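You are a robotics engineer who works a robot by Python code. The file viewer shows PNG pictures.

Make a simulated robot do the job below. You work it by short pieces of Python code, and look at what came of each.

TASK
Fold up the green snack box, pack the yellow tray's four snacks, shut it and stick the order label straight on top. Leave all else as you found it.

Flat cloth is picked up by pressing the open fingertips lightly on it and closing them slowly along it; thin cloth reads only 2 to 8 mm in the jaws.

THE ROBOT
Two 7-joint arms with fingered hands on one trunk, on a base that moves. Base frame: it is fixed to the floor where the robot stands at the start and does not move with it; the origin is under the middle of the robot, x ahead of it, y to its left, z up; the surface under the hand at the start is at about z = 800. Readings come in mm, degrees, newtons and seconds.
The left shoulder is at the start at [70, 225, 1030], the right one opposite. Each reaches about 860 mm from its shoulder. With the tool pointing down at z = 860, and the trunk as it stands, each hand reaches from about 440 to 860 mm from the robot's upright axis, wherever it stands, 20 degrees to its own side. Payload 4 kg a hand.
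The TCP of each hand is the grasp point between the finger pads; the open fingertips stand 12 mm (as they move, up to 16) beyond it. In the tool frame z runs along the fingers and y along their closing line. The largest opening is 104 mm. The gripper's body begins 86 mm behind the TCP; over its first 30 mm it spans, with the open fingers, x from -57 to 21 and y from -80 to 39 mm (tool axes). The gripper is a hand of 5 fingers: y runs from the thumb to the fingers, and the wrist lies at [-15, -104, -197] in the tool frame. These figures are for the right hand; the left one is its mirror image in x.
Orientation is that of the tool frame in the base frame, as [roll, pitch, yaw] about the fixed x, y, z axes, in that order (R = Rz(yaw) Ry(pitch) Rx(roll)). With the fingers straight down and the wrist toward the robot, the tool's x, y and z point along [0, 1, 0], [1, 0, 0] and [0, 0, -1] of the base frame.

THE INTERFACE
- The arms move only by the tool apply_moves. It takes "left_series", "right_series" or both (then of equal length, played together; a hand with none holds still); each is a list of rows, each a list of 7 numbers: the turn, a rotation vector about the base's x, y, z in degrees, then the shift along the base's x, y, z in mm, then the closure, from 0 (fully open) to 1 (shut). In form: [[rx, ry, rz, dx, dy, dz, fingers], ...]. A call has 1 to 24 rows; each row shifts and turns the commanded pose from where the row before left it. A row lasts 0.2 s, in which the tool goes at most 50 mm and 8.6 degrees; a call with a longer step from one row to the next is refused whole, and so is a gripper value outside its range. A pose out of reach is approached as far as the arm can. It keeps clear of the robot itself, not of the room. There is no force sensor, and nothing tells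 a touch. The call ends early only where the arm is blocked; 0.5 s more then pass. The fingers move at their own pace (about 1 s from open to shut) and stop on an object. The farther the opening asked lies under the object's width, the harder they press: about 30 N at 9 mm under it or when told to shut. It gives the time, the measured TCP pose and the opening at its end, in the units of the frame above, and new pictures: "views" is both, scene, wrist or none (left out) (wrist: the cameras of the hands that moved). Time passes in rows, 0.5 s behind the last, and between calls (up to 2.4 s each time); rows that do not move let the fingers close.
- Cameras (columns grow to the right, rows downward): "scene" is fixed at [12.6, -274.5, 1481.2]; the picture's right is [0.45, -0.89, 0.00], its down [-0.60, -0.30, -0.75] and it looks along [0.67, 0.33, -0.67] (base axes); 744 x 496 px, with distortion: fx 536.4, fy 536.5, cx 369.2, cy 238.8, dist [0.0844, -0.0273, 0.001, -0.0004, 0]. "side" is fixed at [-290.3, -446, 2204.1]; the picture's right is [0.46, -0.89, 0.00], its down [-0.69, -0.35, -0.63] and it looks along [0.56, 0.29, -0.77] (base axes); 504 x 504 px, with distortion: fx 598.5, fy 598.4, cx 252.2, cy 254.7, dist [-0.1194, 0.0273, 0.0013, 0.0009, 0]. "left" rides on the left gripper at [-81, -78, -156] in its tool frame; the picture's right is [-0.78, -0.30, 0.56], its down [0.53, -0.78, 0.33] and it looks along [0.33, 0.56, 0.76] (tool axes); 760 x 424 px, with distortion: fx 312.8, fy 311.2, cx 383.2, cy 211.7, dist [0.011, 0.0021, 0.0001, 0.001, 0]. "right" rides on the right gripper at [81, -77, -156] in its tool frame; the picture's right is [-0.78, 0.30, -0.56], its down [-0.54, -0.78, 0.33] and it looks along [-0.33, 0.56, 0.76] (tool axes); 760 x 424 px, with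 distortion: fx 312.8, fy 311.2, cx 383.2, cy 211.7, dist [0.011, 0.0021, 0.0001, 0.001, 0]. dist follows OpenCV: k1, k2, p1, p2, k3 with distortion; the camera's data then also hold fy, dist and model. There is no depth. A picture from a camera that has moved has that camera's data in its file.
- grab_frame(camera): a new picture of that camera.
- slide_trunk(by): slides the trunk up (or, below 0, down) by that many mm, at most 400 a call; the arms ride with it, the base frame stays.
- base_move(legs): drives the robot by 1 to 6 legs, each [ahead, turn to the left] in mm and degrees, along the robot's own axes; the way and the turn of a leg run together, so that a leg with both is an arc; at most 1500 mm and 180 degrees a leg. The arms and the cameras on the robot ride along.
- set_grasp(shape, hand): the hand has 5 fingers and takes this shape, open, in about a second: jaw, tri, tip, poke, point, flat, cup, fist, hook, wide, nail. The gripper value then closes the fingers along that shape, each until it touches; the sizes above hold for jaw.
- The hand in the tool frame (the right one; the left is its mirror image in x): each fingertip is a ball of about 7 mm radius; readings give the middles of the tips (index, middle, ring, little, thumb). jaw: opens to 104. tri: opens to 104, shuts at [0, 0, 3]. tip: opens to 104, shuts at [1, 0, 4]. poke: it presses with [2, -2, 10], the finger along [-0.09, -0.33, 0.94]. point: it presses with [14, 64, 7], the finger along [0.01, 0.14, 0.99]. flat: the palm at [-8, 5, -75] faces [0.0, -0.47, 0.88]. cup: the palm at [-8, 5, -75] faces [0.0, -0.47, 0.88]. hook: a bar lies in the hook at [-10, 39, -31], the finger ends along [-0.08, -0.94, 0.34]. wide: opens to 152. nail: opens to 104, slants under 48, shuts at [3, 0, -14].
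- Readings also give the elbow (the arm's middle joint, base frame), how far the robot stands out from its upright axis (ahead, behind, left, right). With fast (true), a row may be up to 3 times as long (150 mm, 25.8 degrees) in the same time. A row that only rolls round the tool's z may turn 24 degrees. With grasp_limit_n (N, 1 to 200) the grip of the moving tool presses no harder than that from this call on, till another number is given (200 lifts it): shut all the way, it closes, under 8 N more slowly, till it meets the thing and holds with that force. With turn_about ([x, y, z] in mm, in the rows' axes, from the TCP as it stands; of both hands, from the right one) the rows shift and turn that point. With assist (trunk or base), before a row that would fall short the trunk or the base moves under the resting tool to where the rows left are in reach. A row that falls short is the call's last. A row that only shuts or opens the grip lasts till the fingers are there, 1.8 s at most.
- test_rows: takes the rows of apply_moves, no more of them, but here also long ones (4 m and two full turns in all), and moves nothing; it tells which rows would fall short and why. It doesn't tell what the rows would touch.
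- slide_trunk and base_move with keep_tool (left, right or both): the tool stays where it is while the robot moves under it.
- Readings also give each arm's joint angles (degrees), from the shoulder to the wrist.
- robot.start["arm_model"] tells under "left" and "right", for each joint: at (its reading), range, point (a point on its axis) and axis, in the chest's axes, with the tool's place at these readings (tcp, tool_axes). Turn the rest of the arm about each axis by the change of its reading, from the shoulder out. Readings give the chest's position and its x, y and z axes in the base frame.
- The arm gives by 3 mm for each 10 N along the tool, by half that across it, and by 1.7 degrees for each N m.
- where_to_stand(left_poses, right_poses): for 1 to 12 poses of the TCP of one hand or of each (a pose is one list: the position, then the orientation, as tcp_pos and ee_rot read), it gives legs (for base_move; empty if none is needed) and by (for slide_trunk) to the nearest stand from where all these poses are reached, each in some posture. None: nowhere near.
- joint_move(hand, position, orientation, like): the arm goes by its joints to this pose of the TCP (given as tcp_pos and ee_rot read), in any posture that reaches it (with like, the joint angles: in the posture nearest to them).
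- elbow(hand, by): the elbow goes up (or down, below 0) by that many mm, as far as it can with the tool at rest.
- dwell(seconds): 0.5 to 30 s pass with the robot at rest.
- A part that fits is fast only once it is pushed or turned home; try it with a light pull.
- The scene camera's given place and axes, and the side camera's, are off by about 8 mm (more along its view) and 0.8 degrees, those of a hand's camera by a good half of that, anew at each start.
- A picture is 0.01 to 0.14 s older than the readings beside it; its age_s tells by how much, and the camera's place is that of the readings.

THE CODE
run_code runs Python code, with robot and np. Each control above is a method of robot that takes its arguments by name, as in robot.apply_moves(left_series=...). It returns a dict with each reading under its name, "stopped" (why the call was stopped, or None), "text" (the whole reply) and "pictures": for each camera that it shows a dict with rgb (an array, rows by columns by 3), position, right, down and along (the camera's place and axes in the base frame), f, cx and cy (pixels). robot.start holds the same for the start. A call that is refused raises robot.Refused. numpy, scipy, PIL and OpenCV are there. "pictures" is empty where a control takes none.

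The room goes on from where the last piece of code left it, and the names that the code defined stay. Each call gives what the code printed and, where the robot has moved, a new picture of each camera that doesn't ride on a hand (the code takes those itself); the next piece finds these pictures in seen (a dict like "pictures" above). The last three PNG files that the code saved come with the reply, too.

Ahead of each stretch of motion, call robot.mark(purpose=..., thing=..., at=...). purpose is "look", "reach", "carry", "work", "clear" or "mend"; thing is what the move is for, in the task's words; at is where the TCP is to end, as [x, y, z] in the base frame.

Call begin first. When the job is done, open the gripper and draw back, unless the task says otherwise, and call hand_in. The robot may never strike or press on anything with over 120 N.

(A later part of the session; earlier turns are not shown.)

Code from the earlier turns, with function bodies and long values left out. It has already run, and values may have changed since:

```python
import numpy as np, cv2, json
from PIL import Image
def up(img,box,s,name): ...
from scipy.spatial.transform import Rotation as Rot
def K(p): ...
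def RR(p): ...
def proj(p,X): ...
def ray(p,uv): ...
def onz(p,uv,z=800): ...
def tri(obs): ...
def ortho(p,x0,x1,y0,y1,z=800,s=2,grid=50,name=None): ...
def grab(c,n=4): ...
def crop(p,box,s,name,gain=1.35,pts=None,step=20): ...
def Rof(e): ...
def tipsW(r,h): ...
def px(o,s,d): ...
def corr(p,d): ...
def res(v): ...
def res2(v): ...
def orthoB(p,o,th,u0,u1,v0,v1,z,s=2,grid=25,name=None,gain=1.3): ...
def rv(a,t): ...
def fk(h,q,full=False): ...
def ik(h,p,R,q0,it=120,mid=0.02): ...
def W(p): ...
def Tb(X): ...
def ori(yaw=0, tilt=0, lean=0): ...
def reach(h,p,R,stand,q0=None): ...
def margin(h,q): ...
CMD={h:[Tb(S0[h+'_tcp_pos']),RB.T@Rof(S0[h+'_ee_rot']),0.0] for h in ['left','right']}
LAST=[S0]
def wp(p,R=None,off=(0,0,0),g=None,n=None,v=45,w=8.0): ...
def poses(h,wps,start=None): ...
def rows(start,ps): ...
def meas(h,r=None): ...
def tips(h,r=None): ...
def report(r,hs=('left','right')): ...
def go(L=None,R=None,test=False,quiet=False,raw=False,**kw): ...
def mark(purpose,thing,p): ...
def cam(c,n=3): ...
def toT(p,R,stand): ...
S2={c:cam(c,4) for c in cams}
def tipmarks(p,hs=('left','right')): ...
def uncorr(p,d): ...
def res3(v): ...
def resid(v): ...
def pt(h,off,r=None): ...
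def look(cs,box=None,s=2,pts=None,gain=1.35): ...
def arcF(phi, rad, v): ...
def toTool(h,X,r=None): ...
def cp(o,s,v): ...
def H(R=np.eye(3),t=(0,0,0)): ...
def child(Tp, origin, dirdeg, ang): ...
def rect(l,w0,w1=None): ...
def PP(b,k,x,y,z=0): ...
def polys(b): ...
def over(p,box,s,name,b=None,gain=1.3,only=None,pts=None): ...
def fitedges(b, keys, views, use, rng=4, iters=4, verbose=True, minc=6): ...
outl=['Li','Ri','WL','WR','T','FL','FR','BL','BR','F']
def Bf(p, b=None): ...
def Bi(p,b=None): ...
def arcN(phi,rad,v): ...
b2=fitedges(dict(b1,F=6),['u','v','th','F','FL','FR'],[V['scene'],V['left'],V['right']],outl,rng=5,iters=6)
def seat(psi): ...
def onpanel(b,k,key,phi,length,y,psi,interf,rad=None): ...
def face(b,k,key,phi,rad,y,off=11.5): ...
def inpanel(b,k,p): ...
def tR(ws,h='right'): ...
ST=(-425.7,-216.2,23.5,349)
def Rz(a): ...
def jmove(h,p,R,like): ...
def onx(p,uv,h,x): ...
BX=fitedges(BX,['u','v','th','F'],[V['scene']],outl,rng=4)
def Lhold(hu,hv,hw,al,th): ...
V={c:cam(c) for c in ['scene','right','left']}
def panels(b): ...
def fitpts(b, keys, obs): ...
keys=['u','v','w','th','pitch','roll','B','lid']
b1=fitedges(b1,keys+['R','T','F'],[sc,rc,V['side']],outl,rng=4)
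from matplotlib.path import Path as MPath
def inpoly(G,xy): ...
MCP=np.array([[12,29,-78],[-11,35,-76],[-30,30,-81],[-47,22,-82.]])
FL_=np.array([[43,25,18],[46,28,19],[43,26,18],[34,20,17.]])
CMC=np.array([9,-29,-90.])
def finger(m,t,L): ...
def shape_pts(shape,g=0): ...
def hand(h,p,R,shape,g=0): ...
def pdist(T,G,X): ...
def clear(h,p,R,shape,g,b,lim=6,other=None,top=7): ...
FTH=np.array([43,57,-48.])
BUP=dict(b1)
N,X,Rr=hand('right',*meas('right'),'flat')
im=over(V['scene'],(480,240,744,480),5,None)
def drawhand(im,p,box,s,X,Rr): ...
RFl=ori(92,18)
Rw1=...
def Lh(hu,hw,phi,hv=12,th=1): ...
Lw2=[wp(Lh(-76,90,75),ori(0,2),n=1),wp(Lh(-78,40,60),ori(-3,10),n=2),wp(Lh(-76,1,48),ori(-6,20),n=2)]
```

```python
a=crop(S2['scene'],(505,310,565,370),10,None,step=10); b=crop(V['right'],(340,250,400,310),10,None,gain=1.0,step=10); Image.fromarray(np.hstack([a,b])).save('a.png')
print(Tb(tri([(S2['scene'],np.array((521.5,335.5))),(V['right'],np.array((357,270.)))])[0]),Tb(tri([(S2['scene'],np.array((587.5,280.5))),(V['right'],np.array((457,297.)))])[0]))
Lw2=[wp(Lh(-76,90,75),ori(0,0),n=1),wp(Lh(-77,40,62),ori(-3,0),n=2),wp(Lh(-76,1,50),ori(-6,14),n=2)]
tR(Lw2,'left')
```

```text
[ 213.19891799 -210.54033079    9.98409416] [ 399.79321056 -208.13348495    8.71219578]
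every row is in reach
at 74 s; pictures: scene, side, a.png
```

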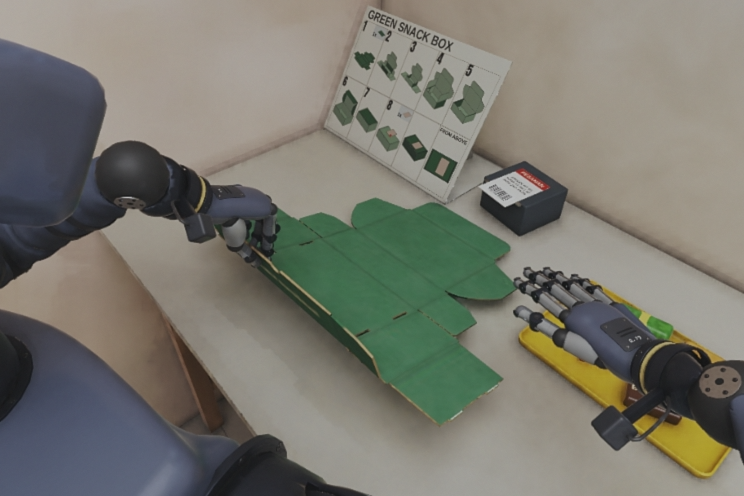

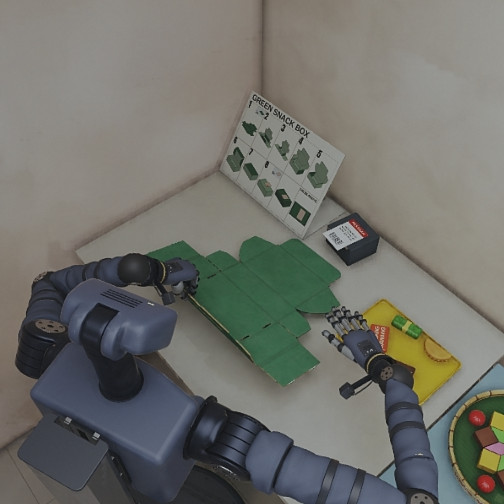

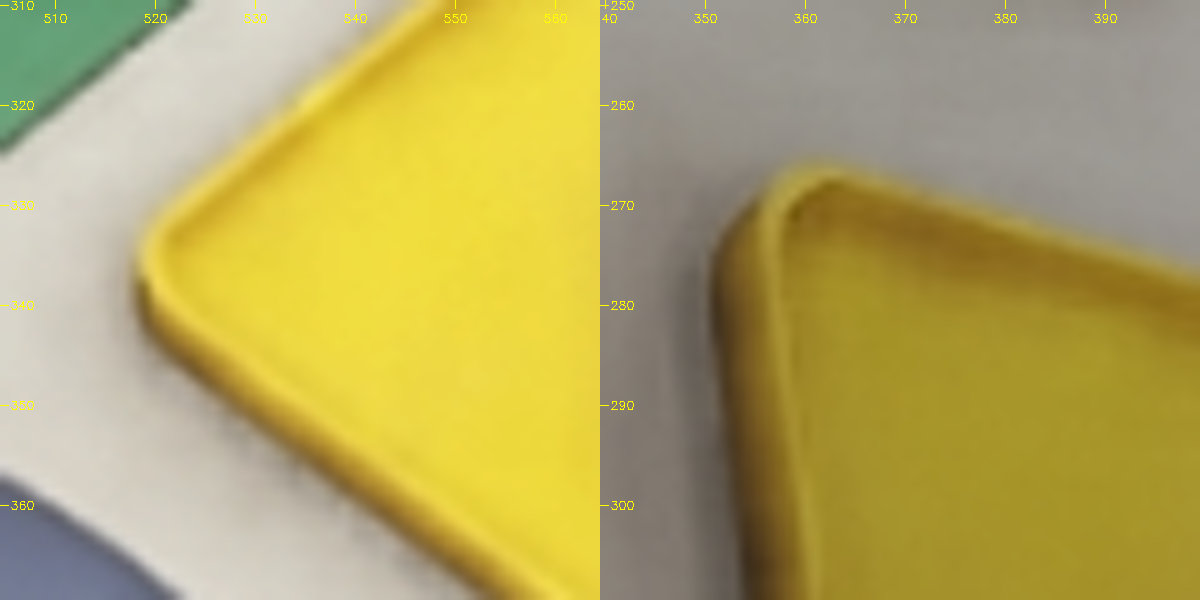

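```python
Rw2=[wp([120,-135,30],RFl,FTH,n=1),wp([135,-100,50],ori(92,20),FTH,n=2),wp([150,-62,62],ori(94,22),FTH,n=2)]
Rall=poses('right',Rw1+Rw2); Lall=[tuple(CMD['left'])]*8+poses('left',Lw2)
r=go(Lall,Rall,test=True,raw=True); assert 'every row' in r['text']
mark('reach','green snack box back wall',Rall[-1][0])
r=go(Lall,Rall,raw=True)
V={c:cam(c) for c in ['scene','right','left','side']}
over(V['right'],(0,0,760,424),2,'a.png',None,gain=1.2); over(V['left'],(0,0,760,424),2,'b.png',None,gain=1.2);
```

```text
13 rows; every row is in reach
left fingertips at the last pose, as now bent (base frame): [[397.0, 119.0, 841.0], [403.0, 133.0, 841.0], [411.0, 148.0, 845.0], [416.0, 164.0, 856.0], [388.0, 130.0, 839.0]]
right fingertips at the last pose, as now bent (base frame): [[632.0, -57.0, 856.0], [658.0, -54.0, 855.0], [676.0, -70.0, 856.0], [688.0, -101.0, 858.0], [591.0, -90.0, 862.0]]
t77.1 left tcp [-115.6   58.6   48.7] err [-4.7  0.2  7.1] rot [ 0.4 -1.3 -0. ] w 0.0 q [17, 57, -48, 143, 15, -61, 45] elb [-491.  294.  170.] chest 1150.4
    tips [[-108.7, 52.8, 45.8], [-112.1, 69.2, 45.9], [-124.0, 56.8, 44.2]] tool [[-5.0, 6.5, 4.7], [10.9, 1.6, 3.4], [-2.7, -9.0, 2.2]]
t77.1 right tcp [194.1 -93.9  -4.3] err [-1.3 -0.1 -0.4] rot [0.1 0.1 0.3] w 96.1 q [42, 32, -40, 68, 99, -59, -68] elb [ -17. -458.  147.] chest 1150.4
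    tips [[176.3, -15.8, 53.5], [197.9, -2.0, 52.8], [152.3, -62.0, 61.5]] tool [[12.0, 95.1, -23.7], [-10.6, 106.1, -18.6], [39.4, 57.1, -47.8]]
at 77 s; pictures: scene, side, a.png, b.png
```

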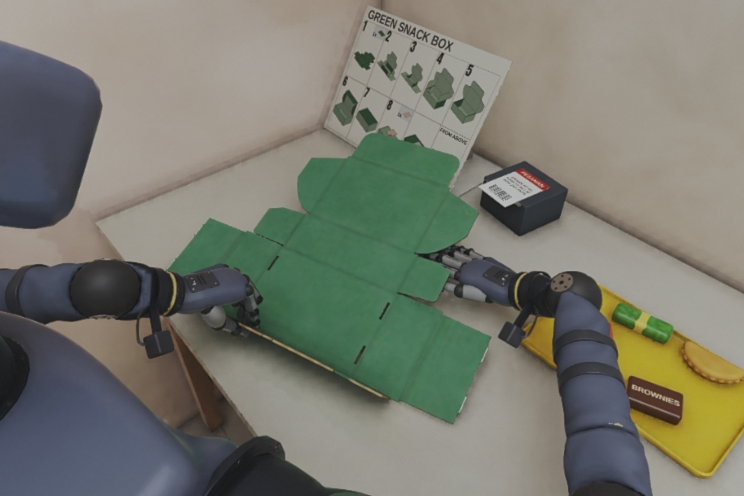

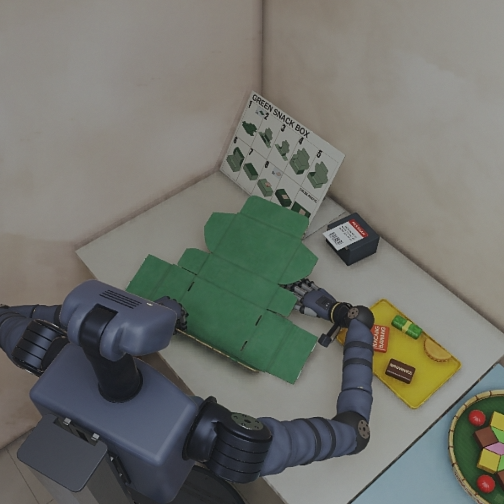

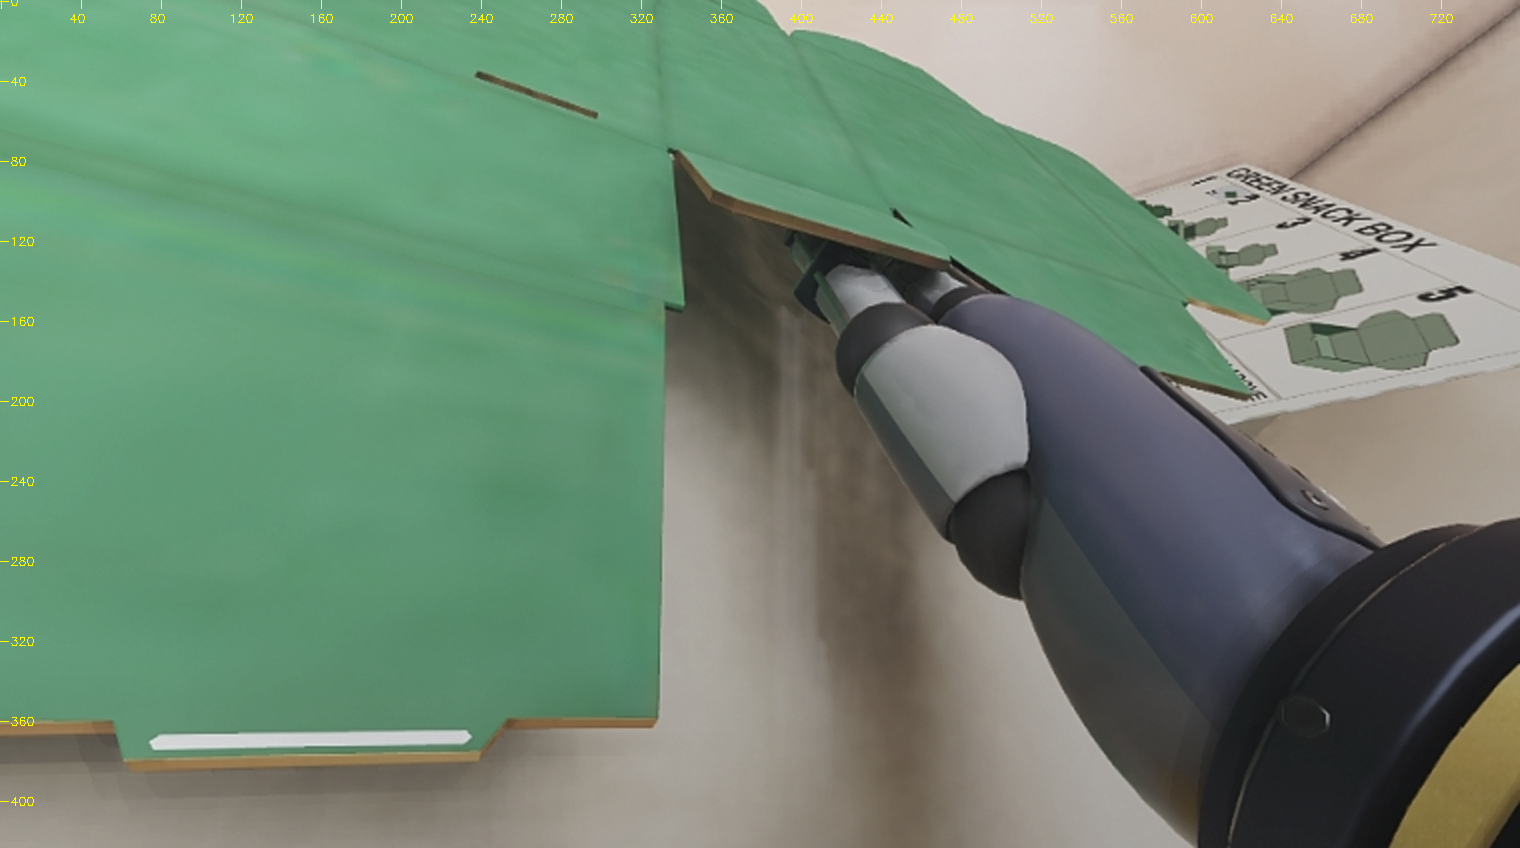

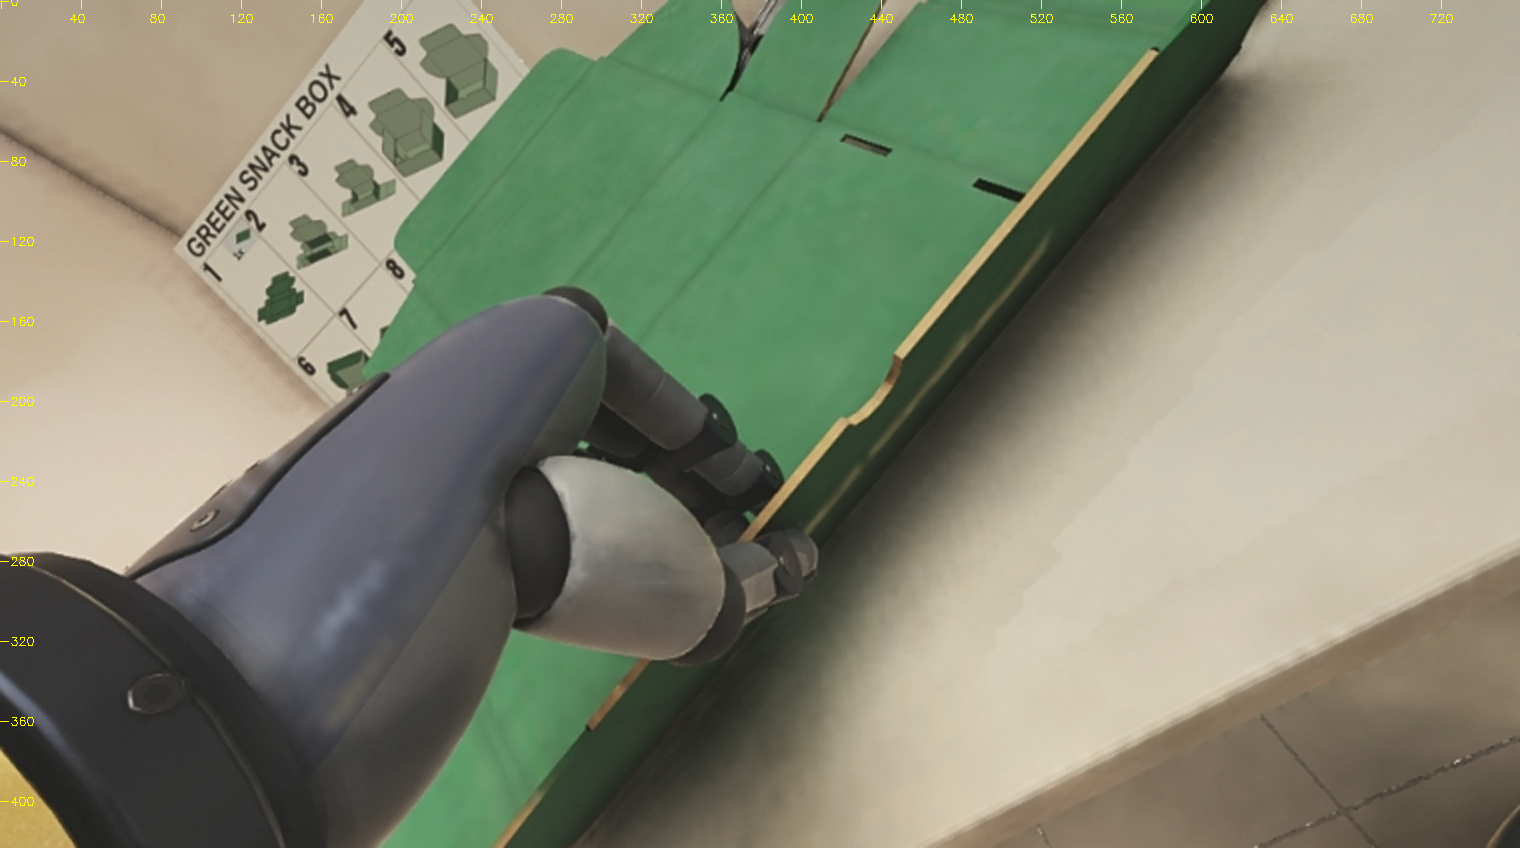

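```python
sc,rc,lc=V['scene'],V['right'],V['left']
obs=[(sc,'Ri',76,71,(491,335)),(sc,'Ri',76,-71,(453,423)),(sc,'WR',68.5,118,(479,211)),(sc,'WL',68.5,-118,(311,157)),(sc,'BR',73,60,(450,273)),(sc,'BL',73,-60,(270,209)),(sc,'Li',76,-71,(211,219)),(sc,'F',77,114.5,(355,381)),
 (rc,'Ri',76,71,(328.5,359)),(rc,'WR',68.5,118,(624,198)),(rc,'R',80,78,(342,151)),(lc,'F',77,114.5,(578,25)),(lc,'F',77,11,(448,177))]
b1=fitpts(dict(BX,u=-20,v=30,w=20,th=12,pitch=-15,roll=0,F=75,FR=0),keys+['F'],obs)
b1=fitedges(b1,keys+['R','T','F','BR','WR'],[sc,rc,lc,V['side']],outl,rng=4)
over(sc,(150,120,540,440),3,'a.png',b1); over(rc,(0,0,760,424),2,'b.png',b1)
print(clear('right',*meas('right'),'flat',0,b1)); print(clear('left',*meas('left'),'jaw',1,b1))
for k,x,y in [('F',0,0),('F',0,114),('F',0,-114),('B',0,-114),('B',0,114),('Li',76,71),('Li',76,-71),('Ri',76,-71),('T',71,0)]: print(k,x,y,PP(b1,k,x,y).round())
```

```text
{'u': -4.3, 'v': 45.0, 'w': 24.9, 'th': 19.4, 'pitch': -17.7, 'roll': 0.0, 'B': -1.9, 'lid': 4.3, 'F': 75.2} 23.1
{'u': -2.5, 'v': 45.9, 'w': 20.5, 'th': 19.3, 'pitch': -18.5, 'roll': 0.2, 'B': 1.9, 'lid': -1.9, 'R': 1.8, 'T': -0.8, 'F': 79.6, 'BR': -0.5, 'WR': 2.1} n 998 med 0.5
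index/BR:-10 thumbtip/BR:-6 thumb/BR:-6 middle/WR:0 indextip/BR:1 palm/BR:3
indextip/F:-6 thumbtip/F:0 middletip/F:1 index/F:4
F 0 0 [-72.  22.  -3.]
F 0 114 [-34. -86.  -4.]
F 0 -114 [-109.  129.   -3.]
B 0 -114 [104. -38.  45.]
B 0 114 [ 28. 177.  46.]
Li 76 71 [-159.  287.   -0.]
Li 76 -71 [-32. 332.  45.]
Ri 76 -71 [  25. -241.    2.]
T 71 0 [333. 163. 142.]
at 77 s; pictures: a.png, b.png
```

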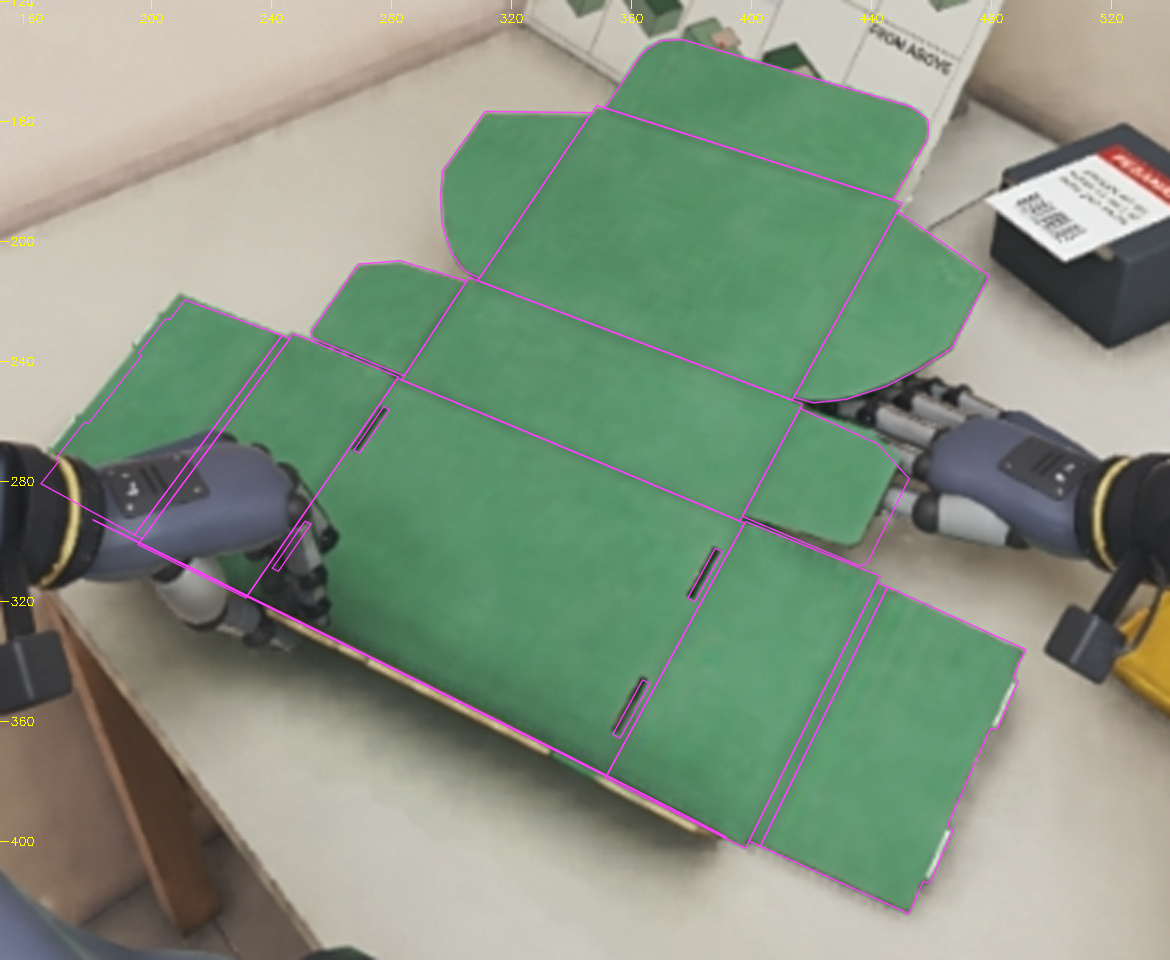

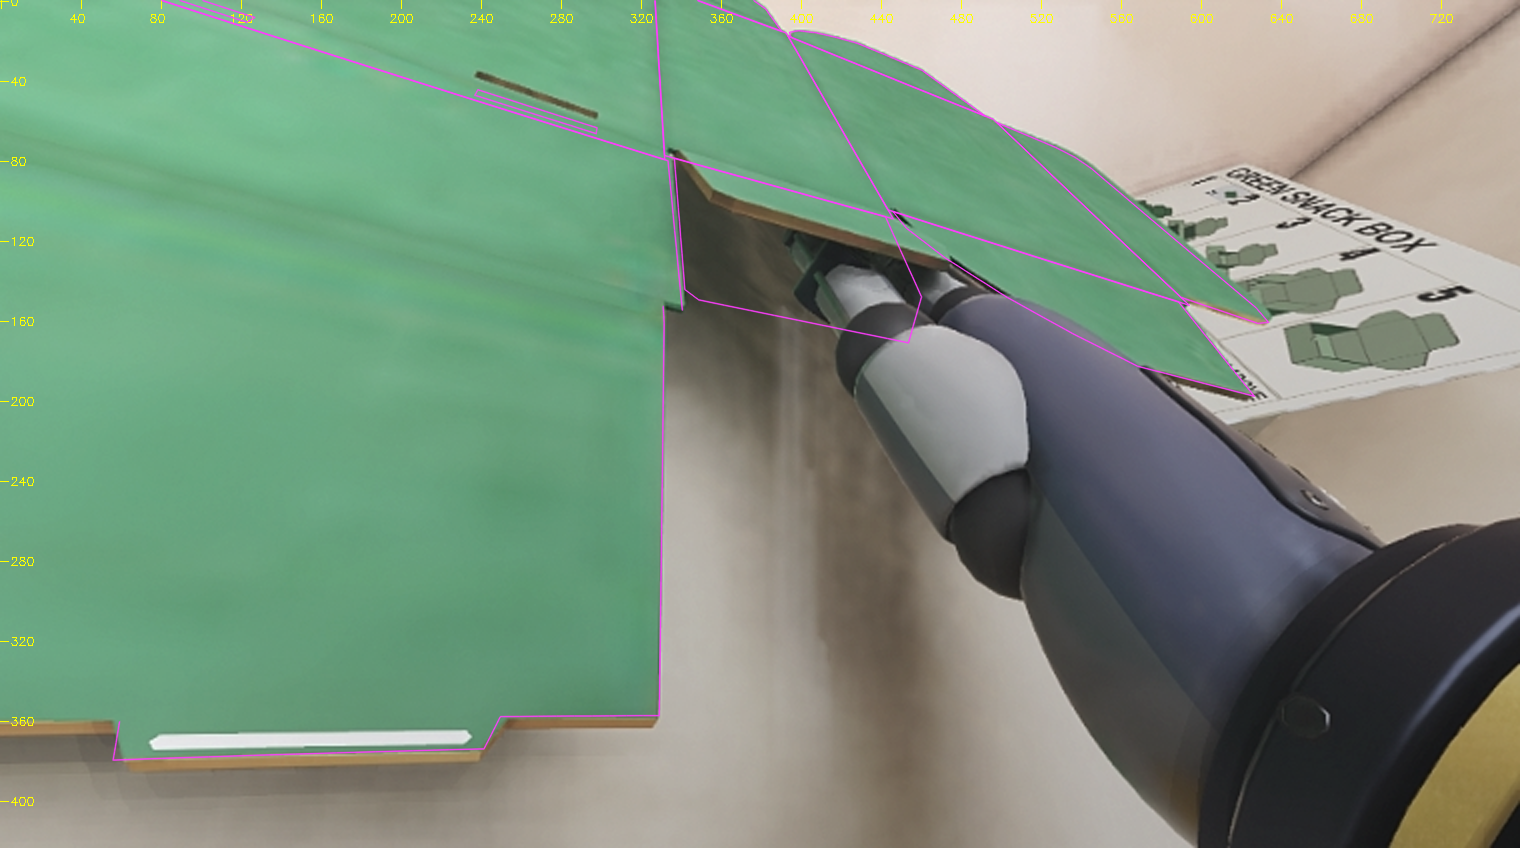

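```python
hF=PP(b1,'F',0,0); th0=19.3
BF=dict(BX,u=hF[0]+77*np.cos(np.radians(th0)),v=hF[1]+77*np.sin(np.radians(th0)),th=th0,F=50,FR=0,pitch=0,roll=0,w=0,B=0,lid=0); print(BF['u'],BF['v'])
def oriB(yaw,tilt=0,lean=0,roll=0,b=None):
    # yaw in the box frame; roll turns the hand about the box's v axis
    b=b or BX; return Rz(b['th'])@Rot.from_euler('y',roll,degrees=True).as_matrix()@ori(yaw,tilt,lean)
def mind(h,p,R,shape,g,b,ks):
    N,X,Rr=hand(h,p,R,shape,g); T,G=panels(b); best=(1e9,)
    for k in ks:
        d=pdist(T[k],G[k],X)-Rr; i=d.argmin()
        if d[i]<best[0]: best=(round(d[i],1),str(N[i]),k)
    return best
def plate(pitch):
    a=np.radians(pitch); return dict(BF,pitch=-pitch,u=hF[0]+77*np.cos(a)*np.cos(np.radians(th0)),v=hF[1]+77*np.cos(a)*np.sin(np.radians(th0)),w=77*np.sin(a))
FTH=np.array([40,57,-48.])
print('now',Bi(tips('right')[4],BF))
for tp,yaw,al in [((135,-125,48),85,21),((140,-95,42),90,20),((145,-70,42),92,20),((150,-70,60),92,20)]:
    R=oriB(yaw,al,b=BF); p=Bf(tp,BF)-R@FTH
    for a in np.arange(40,0,-1):
        m=mind('right',p,R,'flat',0,plate(a),['B','BR','lid','WR','R','Ri'])
        if m[0]<0: break
    for a2 in np.arange(90,0,-1):
        m2=mind('right',p,R,'flat',0,dict(BF,B=a2),['B','BR','lid','WR'])
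        if m2[0]<0: break
    q,ep,er,pts=reach('right',p,R,ST,LAST[0]['right_joint angles'])
    print(tp,'plate',a,m,'fold',a2,m2,clear('right',p,R,'flat',0,dict(BF,B=a2+1)),q.round(),round(ep))
```

```text
1.0297177912810298 47.162449400838646
now [ 106.6915027  -152.98221104   61.53913974]
(135, -125, 48) plate 16 (np.float64(-4.2), 'palm', 'WR') fold 47 (np.float64(-0.6), 'thumbtip', 'BR') thumbtip/BR:1 thumb/BR:2 thumbtip/B:5 thumbtip/WR:6 [ 55.  18. -43.  39. 102. -70. -85.] 0
(140, -95, 42) plate 17 (np.float64(-2.8), 'palm', 'WR') fold 42 (np.float64(-0.4), 'palm', 'WR') thumbtip/B:2 palm/WR:2 thumb/B:4 thumb/BR:4 thumbtip/lid:4 thumbtip/BR:5 thumbtip/WR:5 [ 64.   7. -44.  17. 102. -75. -97.] 0
(145, -70, 42) plate 18 (np.float64(-3.9), 'palm', 'WR') fold 41 (np.float64(-1.6), 'palm', 'WR') palm/WR:1 thumbtip/B:4 thumbtip/lid:4 flange/WR:4 [ 64.   4. -46.  16. 102. -74. -97.] 11
(150, -70, 60) plate 22 (np.float64(-1.4), 'palm', 'WR') fold 46 (np.float64(-0.2), 'palm', 'WR') thumbtip/lid:2 palm/WR:2 thumb/lid:5 [ 66.   5. -46.  16. 102. -75. -96.] 10
at 77 s; pictures: none, as the robot has not moved
```

```python
def sweepB(b,phi,rad,y,yaw,al,roll=0,off=8.6):
    R=oriB(yaw,al,roll=roll,b=b); return PP(dict(b,B=phi),'B',rad,y,-off)-R@FTH,R
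RHl=oriB(-25,1.5,b=BF); pHl=Bf([0,238,9],BF)
HL=hand('left',pHl,RHl,'jaw'); print('L',reach('left',pHl,RHl,ST,[40,60,-40,110,70,-60,0])[0].round(),Bi(HL[1][HL[0]=='indextip'][-1],BF),Bi(HL[1][HL[0]=='thumbtip'][-1],BF))
q=LAST[0]['right_joint angles']
for phi,rad,y,yaw,al,roll in [(42,72,-92,80,20,0),(55,85,-88,80,20,0),(70,98,-80,82,20,0),(90,105,-70,85,18,0),(110,105,-60,86,15,0),(130,100,-55,86,10,0),(150,95,-55,86,5,0),(160,85,-55,86,5,0),(168,70,-55,86,5,0)]:
    p,R=sweepB(BF,phi,rad,y,yaw,al,roll); q,ep,er,pts=reach('right',p,R,ST,q); bb=dict(BF,B=phi)
    print(phi,q.round(),round(ep),'|',clear('right',p,R,'flat',0,bb,lim=8,other=HL),'| L:',clear('left',pHl,RHl,'jaw',0,dict(bb,L=-30),lim=15,top=9))
```

```text
L [ 28.  66. -40. 107.  65. -49.   3.] [ 50.98929941 207.60303169   7.54546798] [-53.40638712 262.90380731   5.4562454 ]
42 [ 52.  18. -44.  48.  98. -62. -76.] 0 | palm/WR:-8 thenar/BR:-5 thumb/BR:-4 thumbtip/B:-2 thumb/B:-2 thumbtip/BR:-2 index/WR:-2 | L: thumbtip/table:-2 middletip/table:-1 indextip/table:0 ringtip/table:3
55 [ 52.  20. -44.  53.  97. -62. -71.] 0 | thenar/WR:-5 palm/WR:-5 thumb/WR:-3 thumbtip/lid:-2 thumb/lid:-2 thumbtip/WR:-2 thumbtip/B:-1 | L: thumbtip/table:-2 middletip/table:-1 indextip/table:0 ringtip/table:3
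70 [ 53.  21. -45.  59.  97. -64. -67.] 0 | thumbtip/lid:-3 thumb/lid:-1 thenar/WR:-1 thumb/WR:-1 thumbtip/WR:2 palm/WR:2 | L: thumbtip/table:-2 middletip/table:-1 indextip/table:0 ringtip/table:3
90 [ 52.  24. -47.  69.  95. -65. -60.] 0 | thumbtip/lid:-3 thumb/lid:0 thumb/WR:3 thenar/WR:4 | L: thumbtip/table:-2 middletip/table:-1 indextip/table:0 ringtip/table:3
110 [ 50.  27. -50.  79.  91. -64. -52.] 0 | thumbtip/lid:-3 thumb/lid:1 | L: thumbtip/table:-2 middletip/table:-1 indextip/table:0 ringtip/table:3
130 [ 49.  29. -53.  86.  85. -63. -45.] 0 | thumbtip/lid:-2 thumb/lid:3 | L: thumbtip/table:-2 middletip/table:-1 indextip/table:0 ringtip/table:3 index/BL:14 indextip/BL:15
150 [ 48.  30. -57.  90.  80. -63. -40.] 0 | indextip/B:-2 thumbtip/lid:-1 thumb/lid:5 index/B:6 middletip/B:6 | L: thumbtip/table:-2 middletip/table:-1 indextip/table:0 ringtip/table:3 indextip/BL:12 index/BL:13
160 [ 47.  30. -57.  88.  80. -62. -42.] 0 | indextip/B:-8 middletip/B:-4 thumbtip/lid:-1 index/B:1 thumbtip/B:3 middletip/base:4 thumb/lid:5 | L: thumbtip/table:-2 middletip/table:-1 indextip/table:0 ringtip/table:3 indextip/BL:12
168 [ 47.  28. -57.  84.  81. -61. -45.] 0 | middletip/B:-8 middletip/table:-8 middletip/base:-7 indextip/B:-7 indextip/base:-5 indextip/table:-4 index/B:-3 | L: thumbtip/table:-2 middletip/table:-1 indextip/table:0 ringtip/table:3 indextip/BL:12
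at 77 s; pictures: none, as the robot has not moved
```

```python
R1=oriB(78,21,b=BF)
Rw=[wp(Bf([122,-128,48],BF),oriB(77,22,b=BF),FTH,n=2),wp(Bf([143,-88,40],BF),R1,FTH,n=2)]
for p,R,g in poses('right',Rw): print(clear('right',p,R,'flat',0,plate(22),lim=8))
tR(Rw)
c=CMD['left'][0]
Lw=[wp(c+[-2,0,5],g=0.6,n=1),wp(c+[0,8,48],ori(-6,8),g=0.4,n=2),wp(Bf([-30,150,115],BF),oriB(-22,5,b=BF),g=0.1,n=3),wp(Bf([-3,236,62],BF),oriB(-25,14,b=BF),g=0,n=3),wp(Bf([-2,238,38],BF),oriB(-25,15,b=BF),g=0,n=1),wp(Bf([0,238,16],BF),oriB(-25,4,b=BF),n=2),wp(Bf([0,238,5],BF),oriB(-25,1,b=BF),n=2)]
for p,R,g in poses('left',Lw): print(Bi(p,BF).round(),clear('left',p,R,'jaw',g,dict(plate(18),F=55),lim=4))
go(L=Lw,test=True);
```

```text
palm/BR:0 index/BR:2 thenar/BR:5 thumb/BR:7
palm/BR:7


every row is in reach
[-104.   48.   47.] thumbtip/F:-9 thumb/F:-3
[-102.   52.   68.] 
[-99.  55.  90.] 
[-76.  87.  98.] 
[-53. 118. 107.] 
[-30. 150. 115.] 
[-21. 179.  97.] 
[-12. 207.  80.] 
[ -3. 236.  62.] 
[ -2. 238.  38.] middletip/Li:-3 ringtip/Li:-1 indextip/Li:0 indextip/Ls:2 thumbtip/Li:3
[ -1. 238.  27.] middletip/Li:-9 indextip/Li:-7 ringtip/Li:-6 middle/Li:-4 indextip/Ls:-3 thumbtip/Li:-2 ring/Li:-1
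[  0. 238.  16.] index/Li:-9 middle/Li:-8 ring/Li:-8 thumbtip/Li:-7 littletip/Li:-6 index/Ls:-3 indextip/Li:-3
[  0. 238.  10.] index/Li:-10 middle/Li:-9 ring/Li:-8 little/Li:-7 littletip/Li:-7 thumbtip/Li:-6 index/Ls:-3
[  0. 238.   5.] index/Li:-10 middle/Li:-9 little/Li:-8 thumbtip/Li:-8 ring/Li:-8 thumbtip/table:-6 middletip/table:-5
14 rows; every row is in reach
left fingertips at the last pose, as now bent (base frame): [[514.0, 301.0, 803.0], [517.0, 318.0, 804.0], [524.0, 332.0, 808.0], [533.0, 345.0, 819.0], [502.0, 310.0, 805.0]]
at 77 s; pictures: scene, side
```

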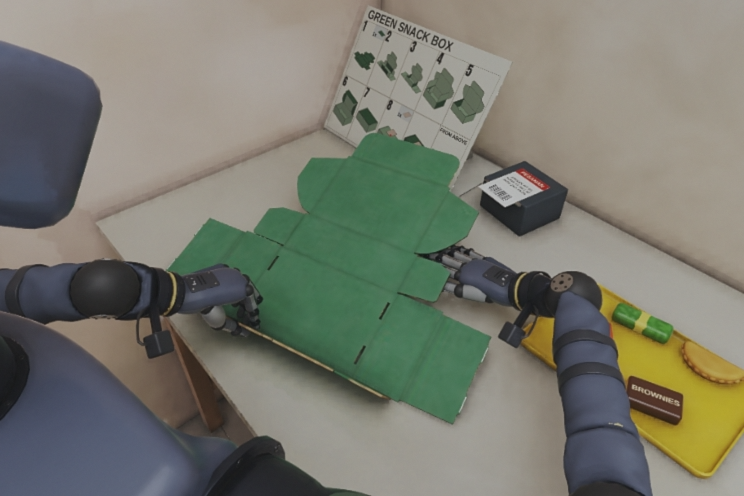

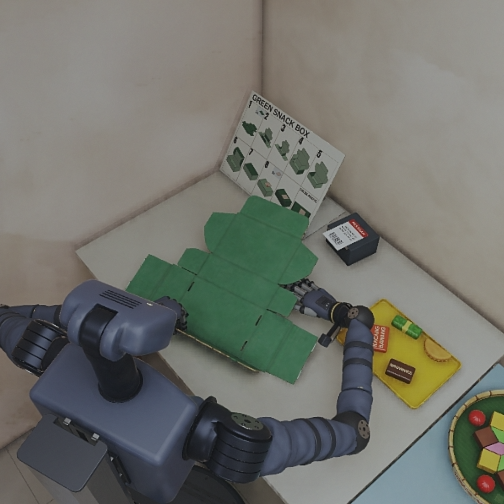

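```python
RHb=oriB(-60,1.5,b=BF); pHb=Bf([-22,5,6],BF)
Lw=[wp(c+[-2,0,5],g=0.55,n=1),wp(c+[4,0,50],ori(-8,10),g=0.45,n=2),wp(Bf([-45,15,100],BF),oriB(-48,6,b=BF),g=0.15,n=3),wp(Bf([-25,6,48],BF),oriB(-60,8,b=BF),g=0,n=2),wp(Bf([-23,5,22],BF),oriB(-60,5,b=BF),n=2),wp(pHb,RHb,n=2)]
for p,R,g in poses('left',Lw): print(Bi(p,BF).round(),clear('left',p,R,'jaw',g,dict(plate(18),F=55),lim=4))
print(clear('left',pHb,RHb,'jaw',0,dict(BF,B=102),lim=12,top=12))
r=go(L=Lw,test=True); assert 'every row' in r['text']
mark('reach','green snack box back wall',poses('right',Rw)[-1][0])
r=go(R=Rw)
sc=cam('scene'); b2=fitedges(dict(b1,BR=10),keys+['F','BR'],[sc],outl,rng=8,iters=6); over(sc,(150,120,540,440),3,'a.png',b2)
```

```text
[-104.   48.   47.] thumbtip/F:-8 thumb/F:-2
[-101.   47.   69.] 
[-98.  46.  92.] 
[-80.  36.  94.] 
[-63.  25.  97.] 
[-45.  15. 100.] 
[-35.  11.  74.] 
[-25.   6.  48.] 
[-24.   6.  35.] middletip/base:-2 ringtip/base:-2 indextip/base:4
[-23.   5.  22.] middletip/base:-6 indextip/base:-6 ringtip/base:-6 thumbtip/base:-3 littletip/base:-2 middle/base:0 ring/base:0
[-22.   5.  14.] indextip/base:-9 middletip/base:-8 thumbtip/base:-8 middle/base:-8 ring/base:-8 ringtip/base:-8 littletip/base:-7
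[-22.   5.   6.] thumbtip/base:-8 ring/base:-8 littletip/base:-7 middle/base:-7 index/base:-7 little/base:-6 indextip/base:-6
thumbtip/base:-7 middletip/base:-5 thumbtip/table:-5 indextip/base:-4 middletip/table:-4 indextip/table:-3 ringtip/base:-1 ringtip/table:0 middle/base:11 index/base:12
12 rows; left hand would fall short: row 3 (row 3: joint 4 at its end (1 is at the shoulder); short by 12.0 mm and 1.0 degrees; another posture of the arm reaches the last pose; with assist the robot looks for a place from which the rows are in reach)
left fingertips at the last pose, as now bent (base frame): [[471.0, 70.0, 804.0], [483.0, 81.0, 805.0], [497.0, 89.0, 809.0], [512.0, 95.0, 820.0], [466.0, 84.0, 806.0]]
Traceback (most recent call last):
  File "code57", line 6, in <module>
    r=go(L=Lw,test=True); assert 'every row' in r['text']
                                 ^^^^^^^^^^^^^^^^^^^^^^^^
AssertionError
at 77 s; pictures: scene, side
```

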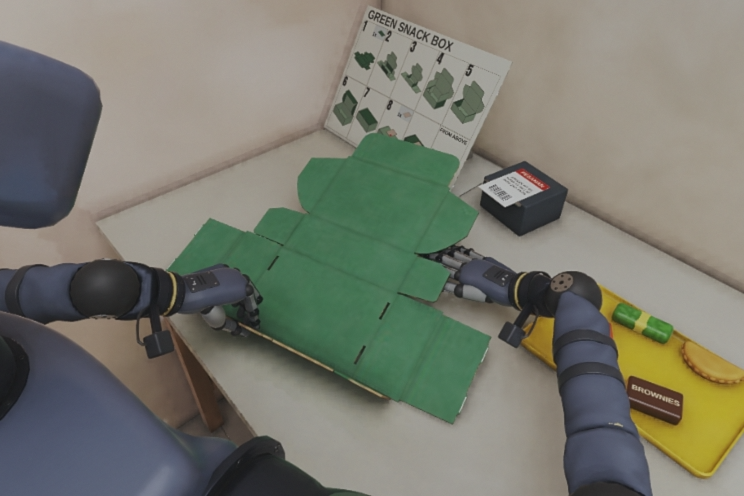

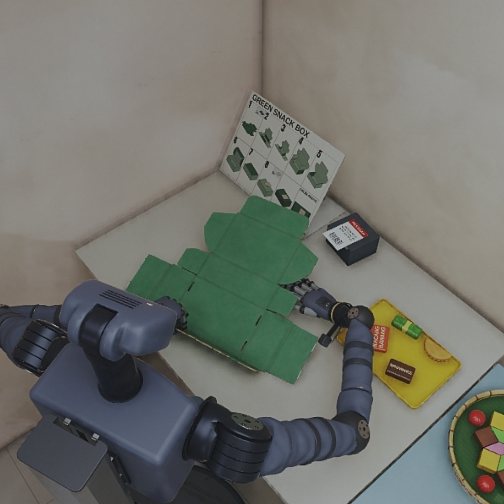

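```python
mark('reach','green snack box back wall',poses('right',Rw)[-1][0])
r=go(R=Rw)
sc=cam('scene'); rc=cam('right'); b2=fitedges(dict(b1,BR=10),keys+['F','BR','WR'],[sc],outl,rng=8,iters=6); over(sc,(150,120,540,440),3,'a.png',b2); over(rc,(0,0,760,424),2,'b.png',b2)
print(inpanel(b2,'B',tips('right')[4]))
```

```text
t79.0 right tcp [209.9 -17.4 -25.2] err [0.6 1.9 0. ] rot [0.2 0.1 0.1] w 0.0 q [51, 17, -42, 46, 98, -61, -77] elb [  -0. -368.  161.] chest 1150.3
    tips [[189.3, 59.0, 27.7], [208.7, 75.4, 30.5], [164.5, 13.0, 39.4]] tool [[10.8, 92.2, -21.0], [-10.6, 106.1, -18.6], [41.3, 56.9, -47.1]]
{'u': -1.5, 'v': 49.0, 'w': 22.6, 'th': 20.7, 'pitch': -13.6, 'roll': 0.4, 'B': 1.3, 'lid': 2.7, 'F': 73.4, 'BR': 6.8, 'WR': 8.0} n 389 med 0.44
[ 65.20099056 -92.27212977 -18.78516774]
at 79 s; pictures: scene, side, a.png, b.png
```

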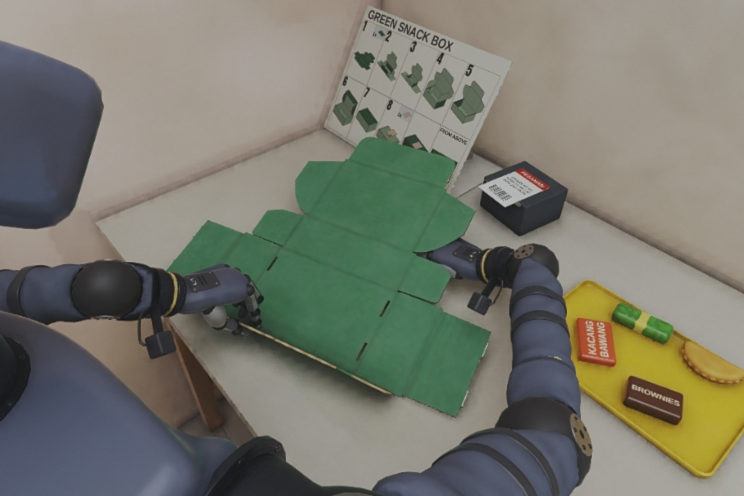

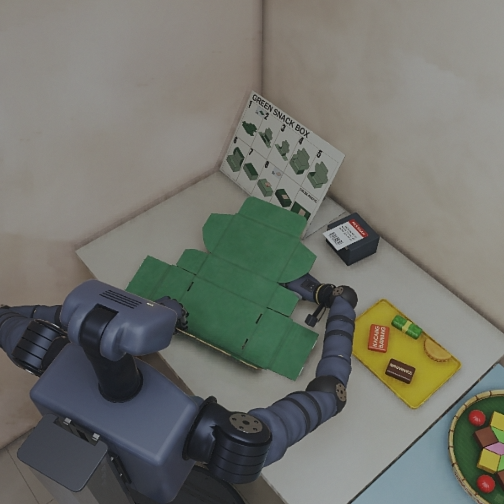

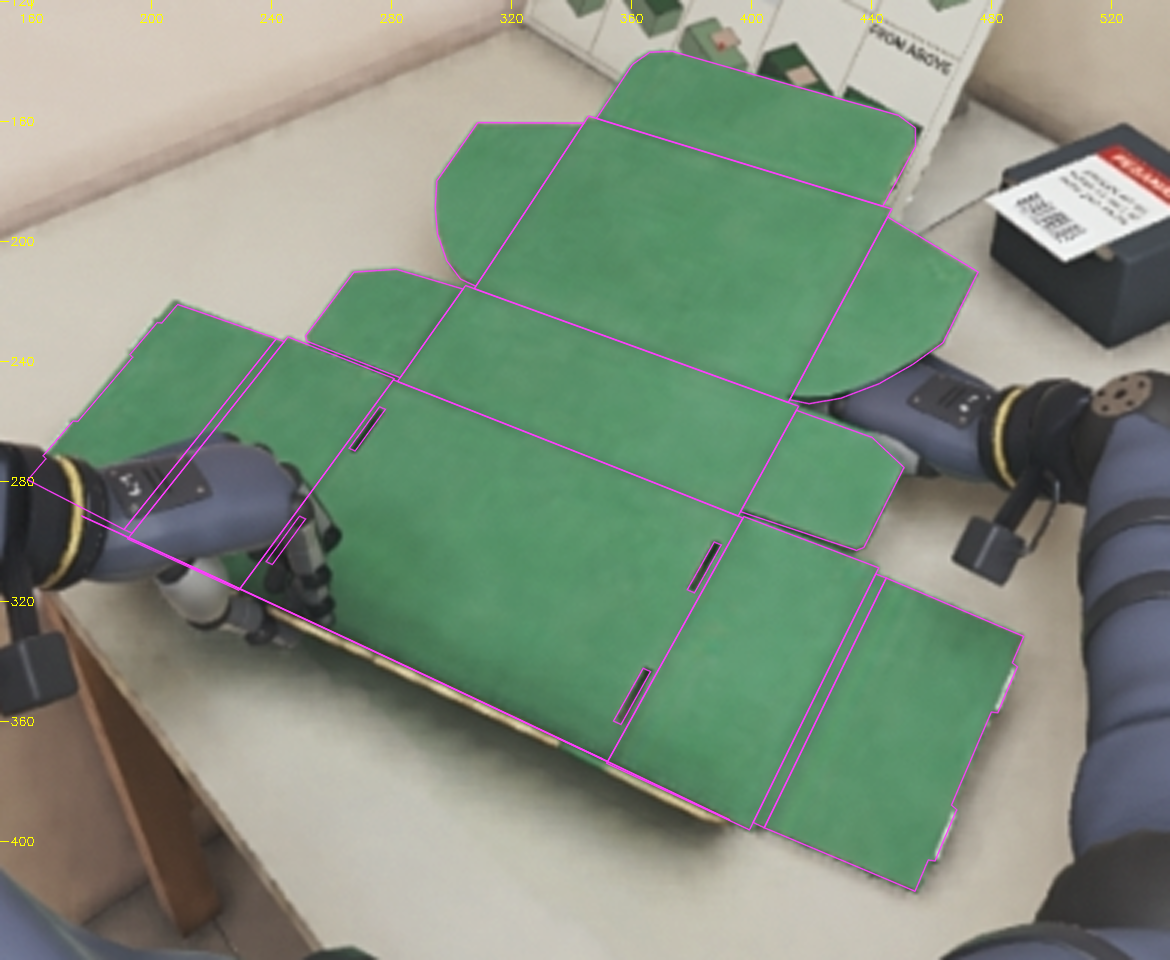

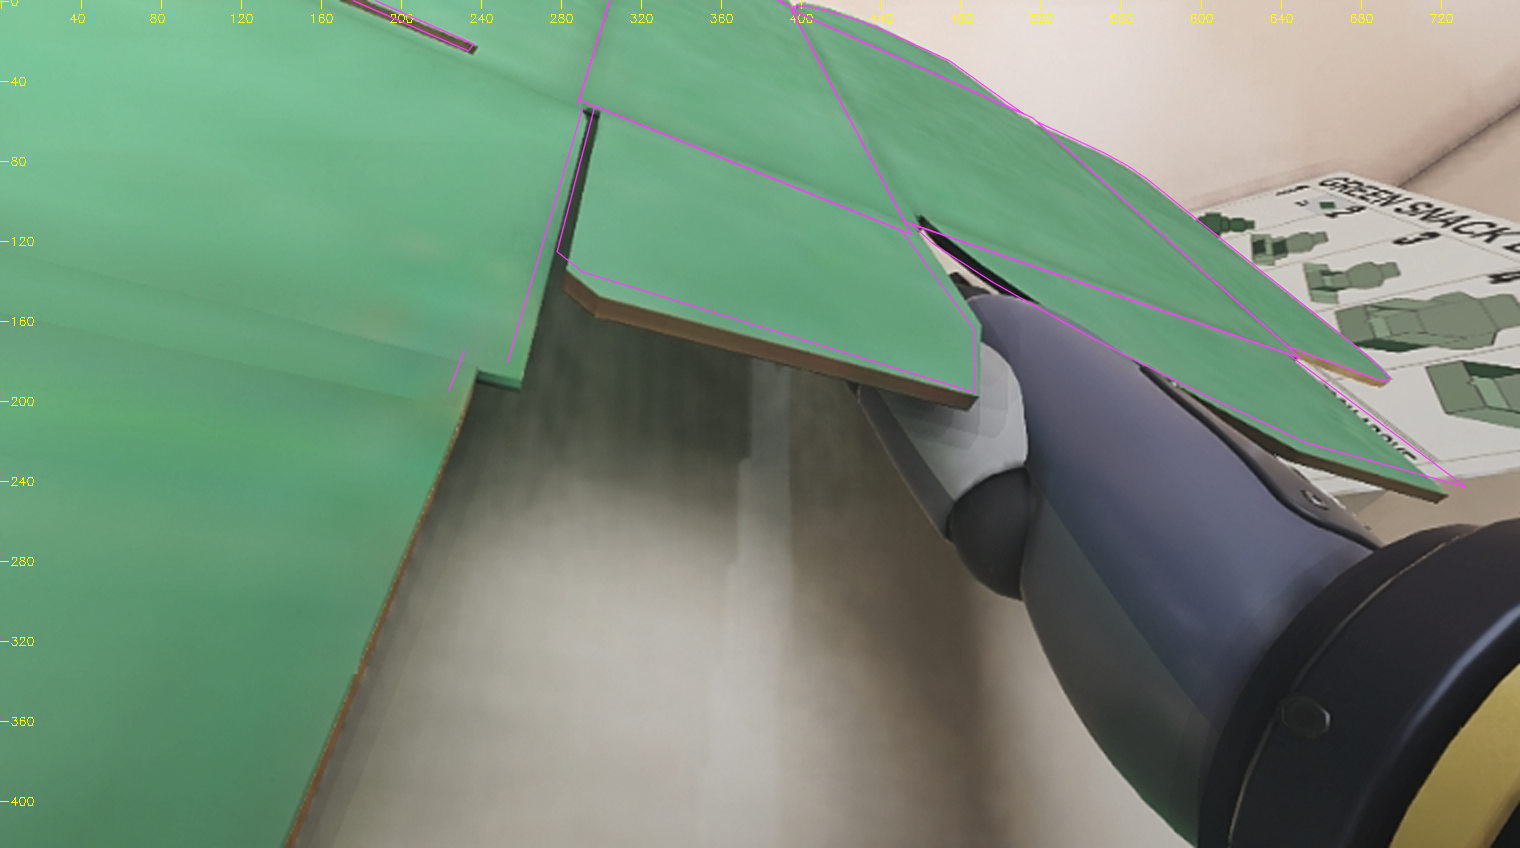

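```python
Lw=[wp(c+[-2,2,6],ori(-8,12),g=0.35,n=1),wp(c+[6,4,50],ori(-14,3),g=0.3,n=2),wp(Bf([-45,15,100],BF),oriB(-48,5,b=BF),g=0.1,n=2),wp(Bf([-25,6,58],BF),oriB(-60,8,b=BF),g=0,n=2)]
r=go(L=Lw,test=True); assert 'every row' in r['text']
mark('reach','green snack box base',pHb)
r=go(L=Lw)
V={c_:cam(c_) for c_ in ['scene','right','left']}
b3=fitedges(dict(b2,F=50),keys+['F','BR','WR'],[V['scene']],outl,rng=8,iters=6); over(V['scene'],(150,120,540,440),3,'a.png',b3); over(V['left'],(0,0,760,424),2,'b.png',b3)
print(inpanel(b3,'B',tips('right')[4]))
```

```text
7 rows; every row is in reach
left fingertips at the last pose, as now bent (base frame): [[469.0, 70.0, 856.0], [481.0, 81.0, 858.0], [494.0, 91.0, 861.0], [508.0, 97.0, 873.0], [464.0, 85.0, 857.0]]
t81.0 left tcp [-24.5  44.5  60.7] err [ 0.1 -0.1  2.7] rot [-0.2 -0.1  0.4] w 102.8 q [42, 45, -52, 116, 67, -59, -8] elb [-381.  293.  177.] chest 1149.7
    tips [[14.2, 3.6, 64.3], [27.2, 15.0, 65.2], [-74.5, 86.7, 52.4]] tool [[-6.2, 55.9, 4.4], [10.9, 58.5, 3.9], [-0.2, -66.0, -1.1]]
{'u': 27.3, 'v': 58.5, 'w': 35.9, 'th': 17.2, 'pitch': 9.0, 'roll': -4.9, 'B': 47.9, 'lid': -16.9, 'F': 3772.4, 'BR': -58.8, 'WR': 3.4} n 193 med 1.42
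[ 35.87525533 -87.28478234 -19.65419741]
at 81 s; pictures: scene, side, a.png, b.png
```

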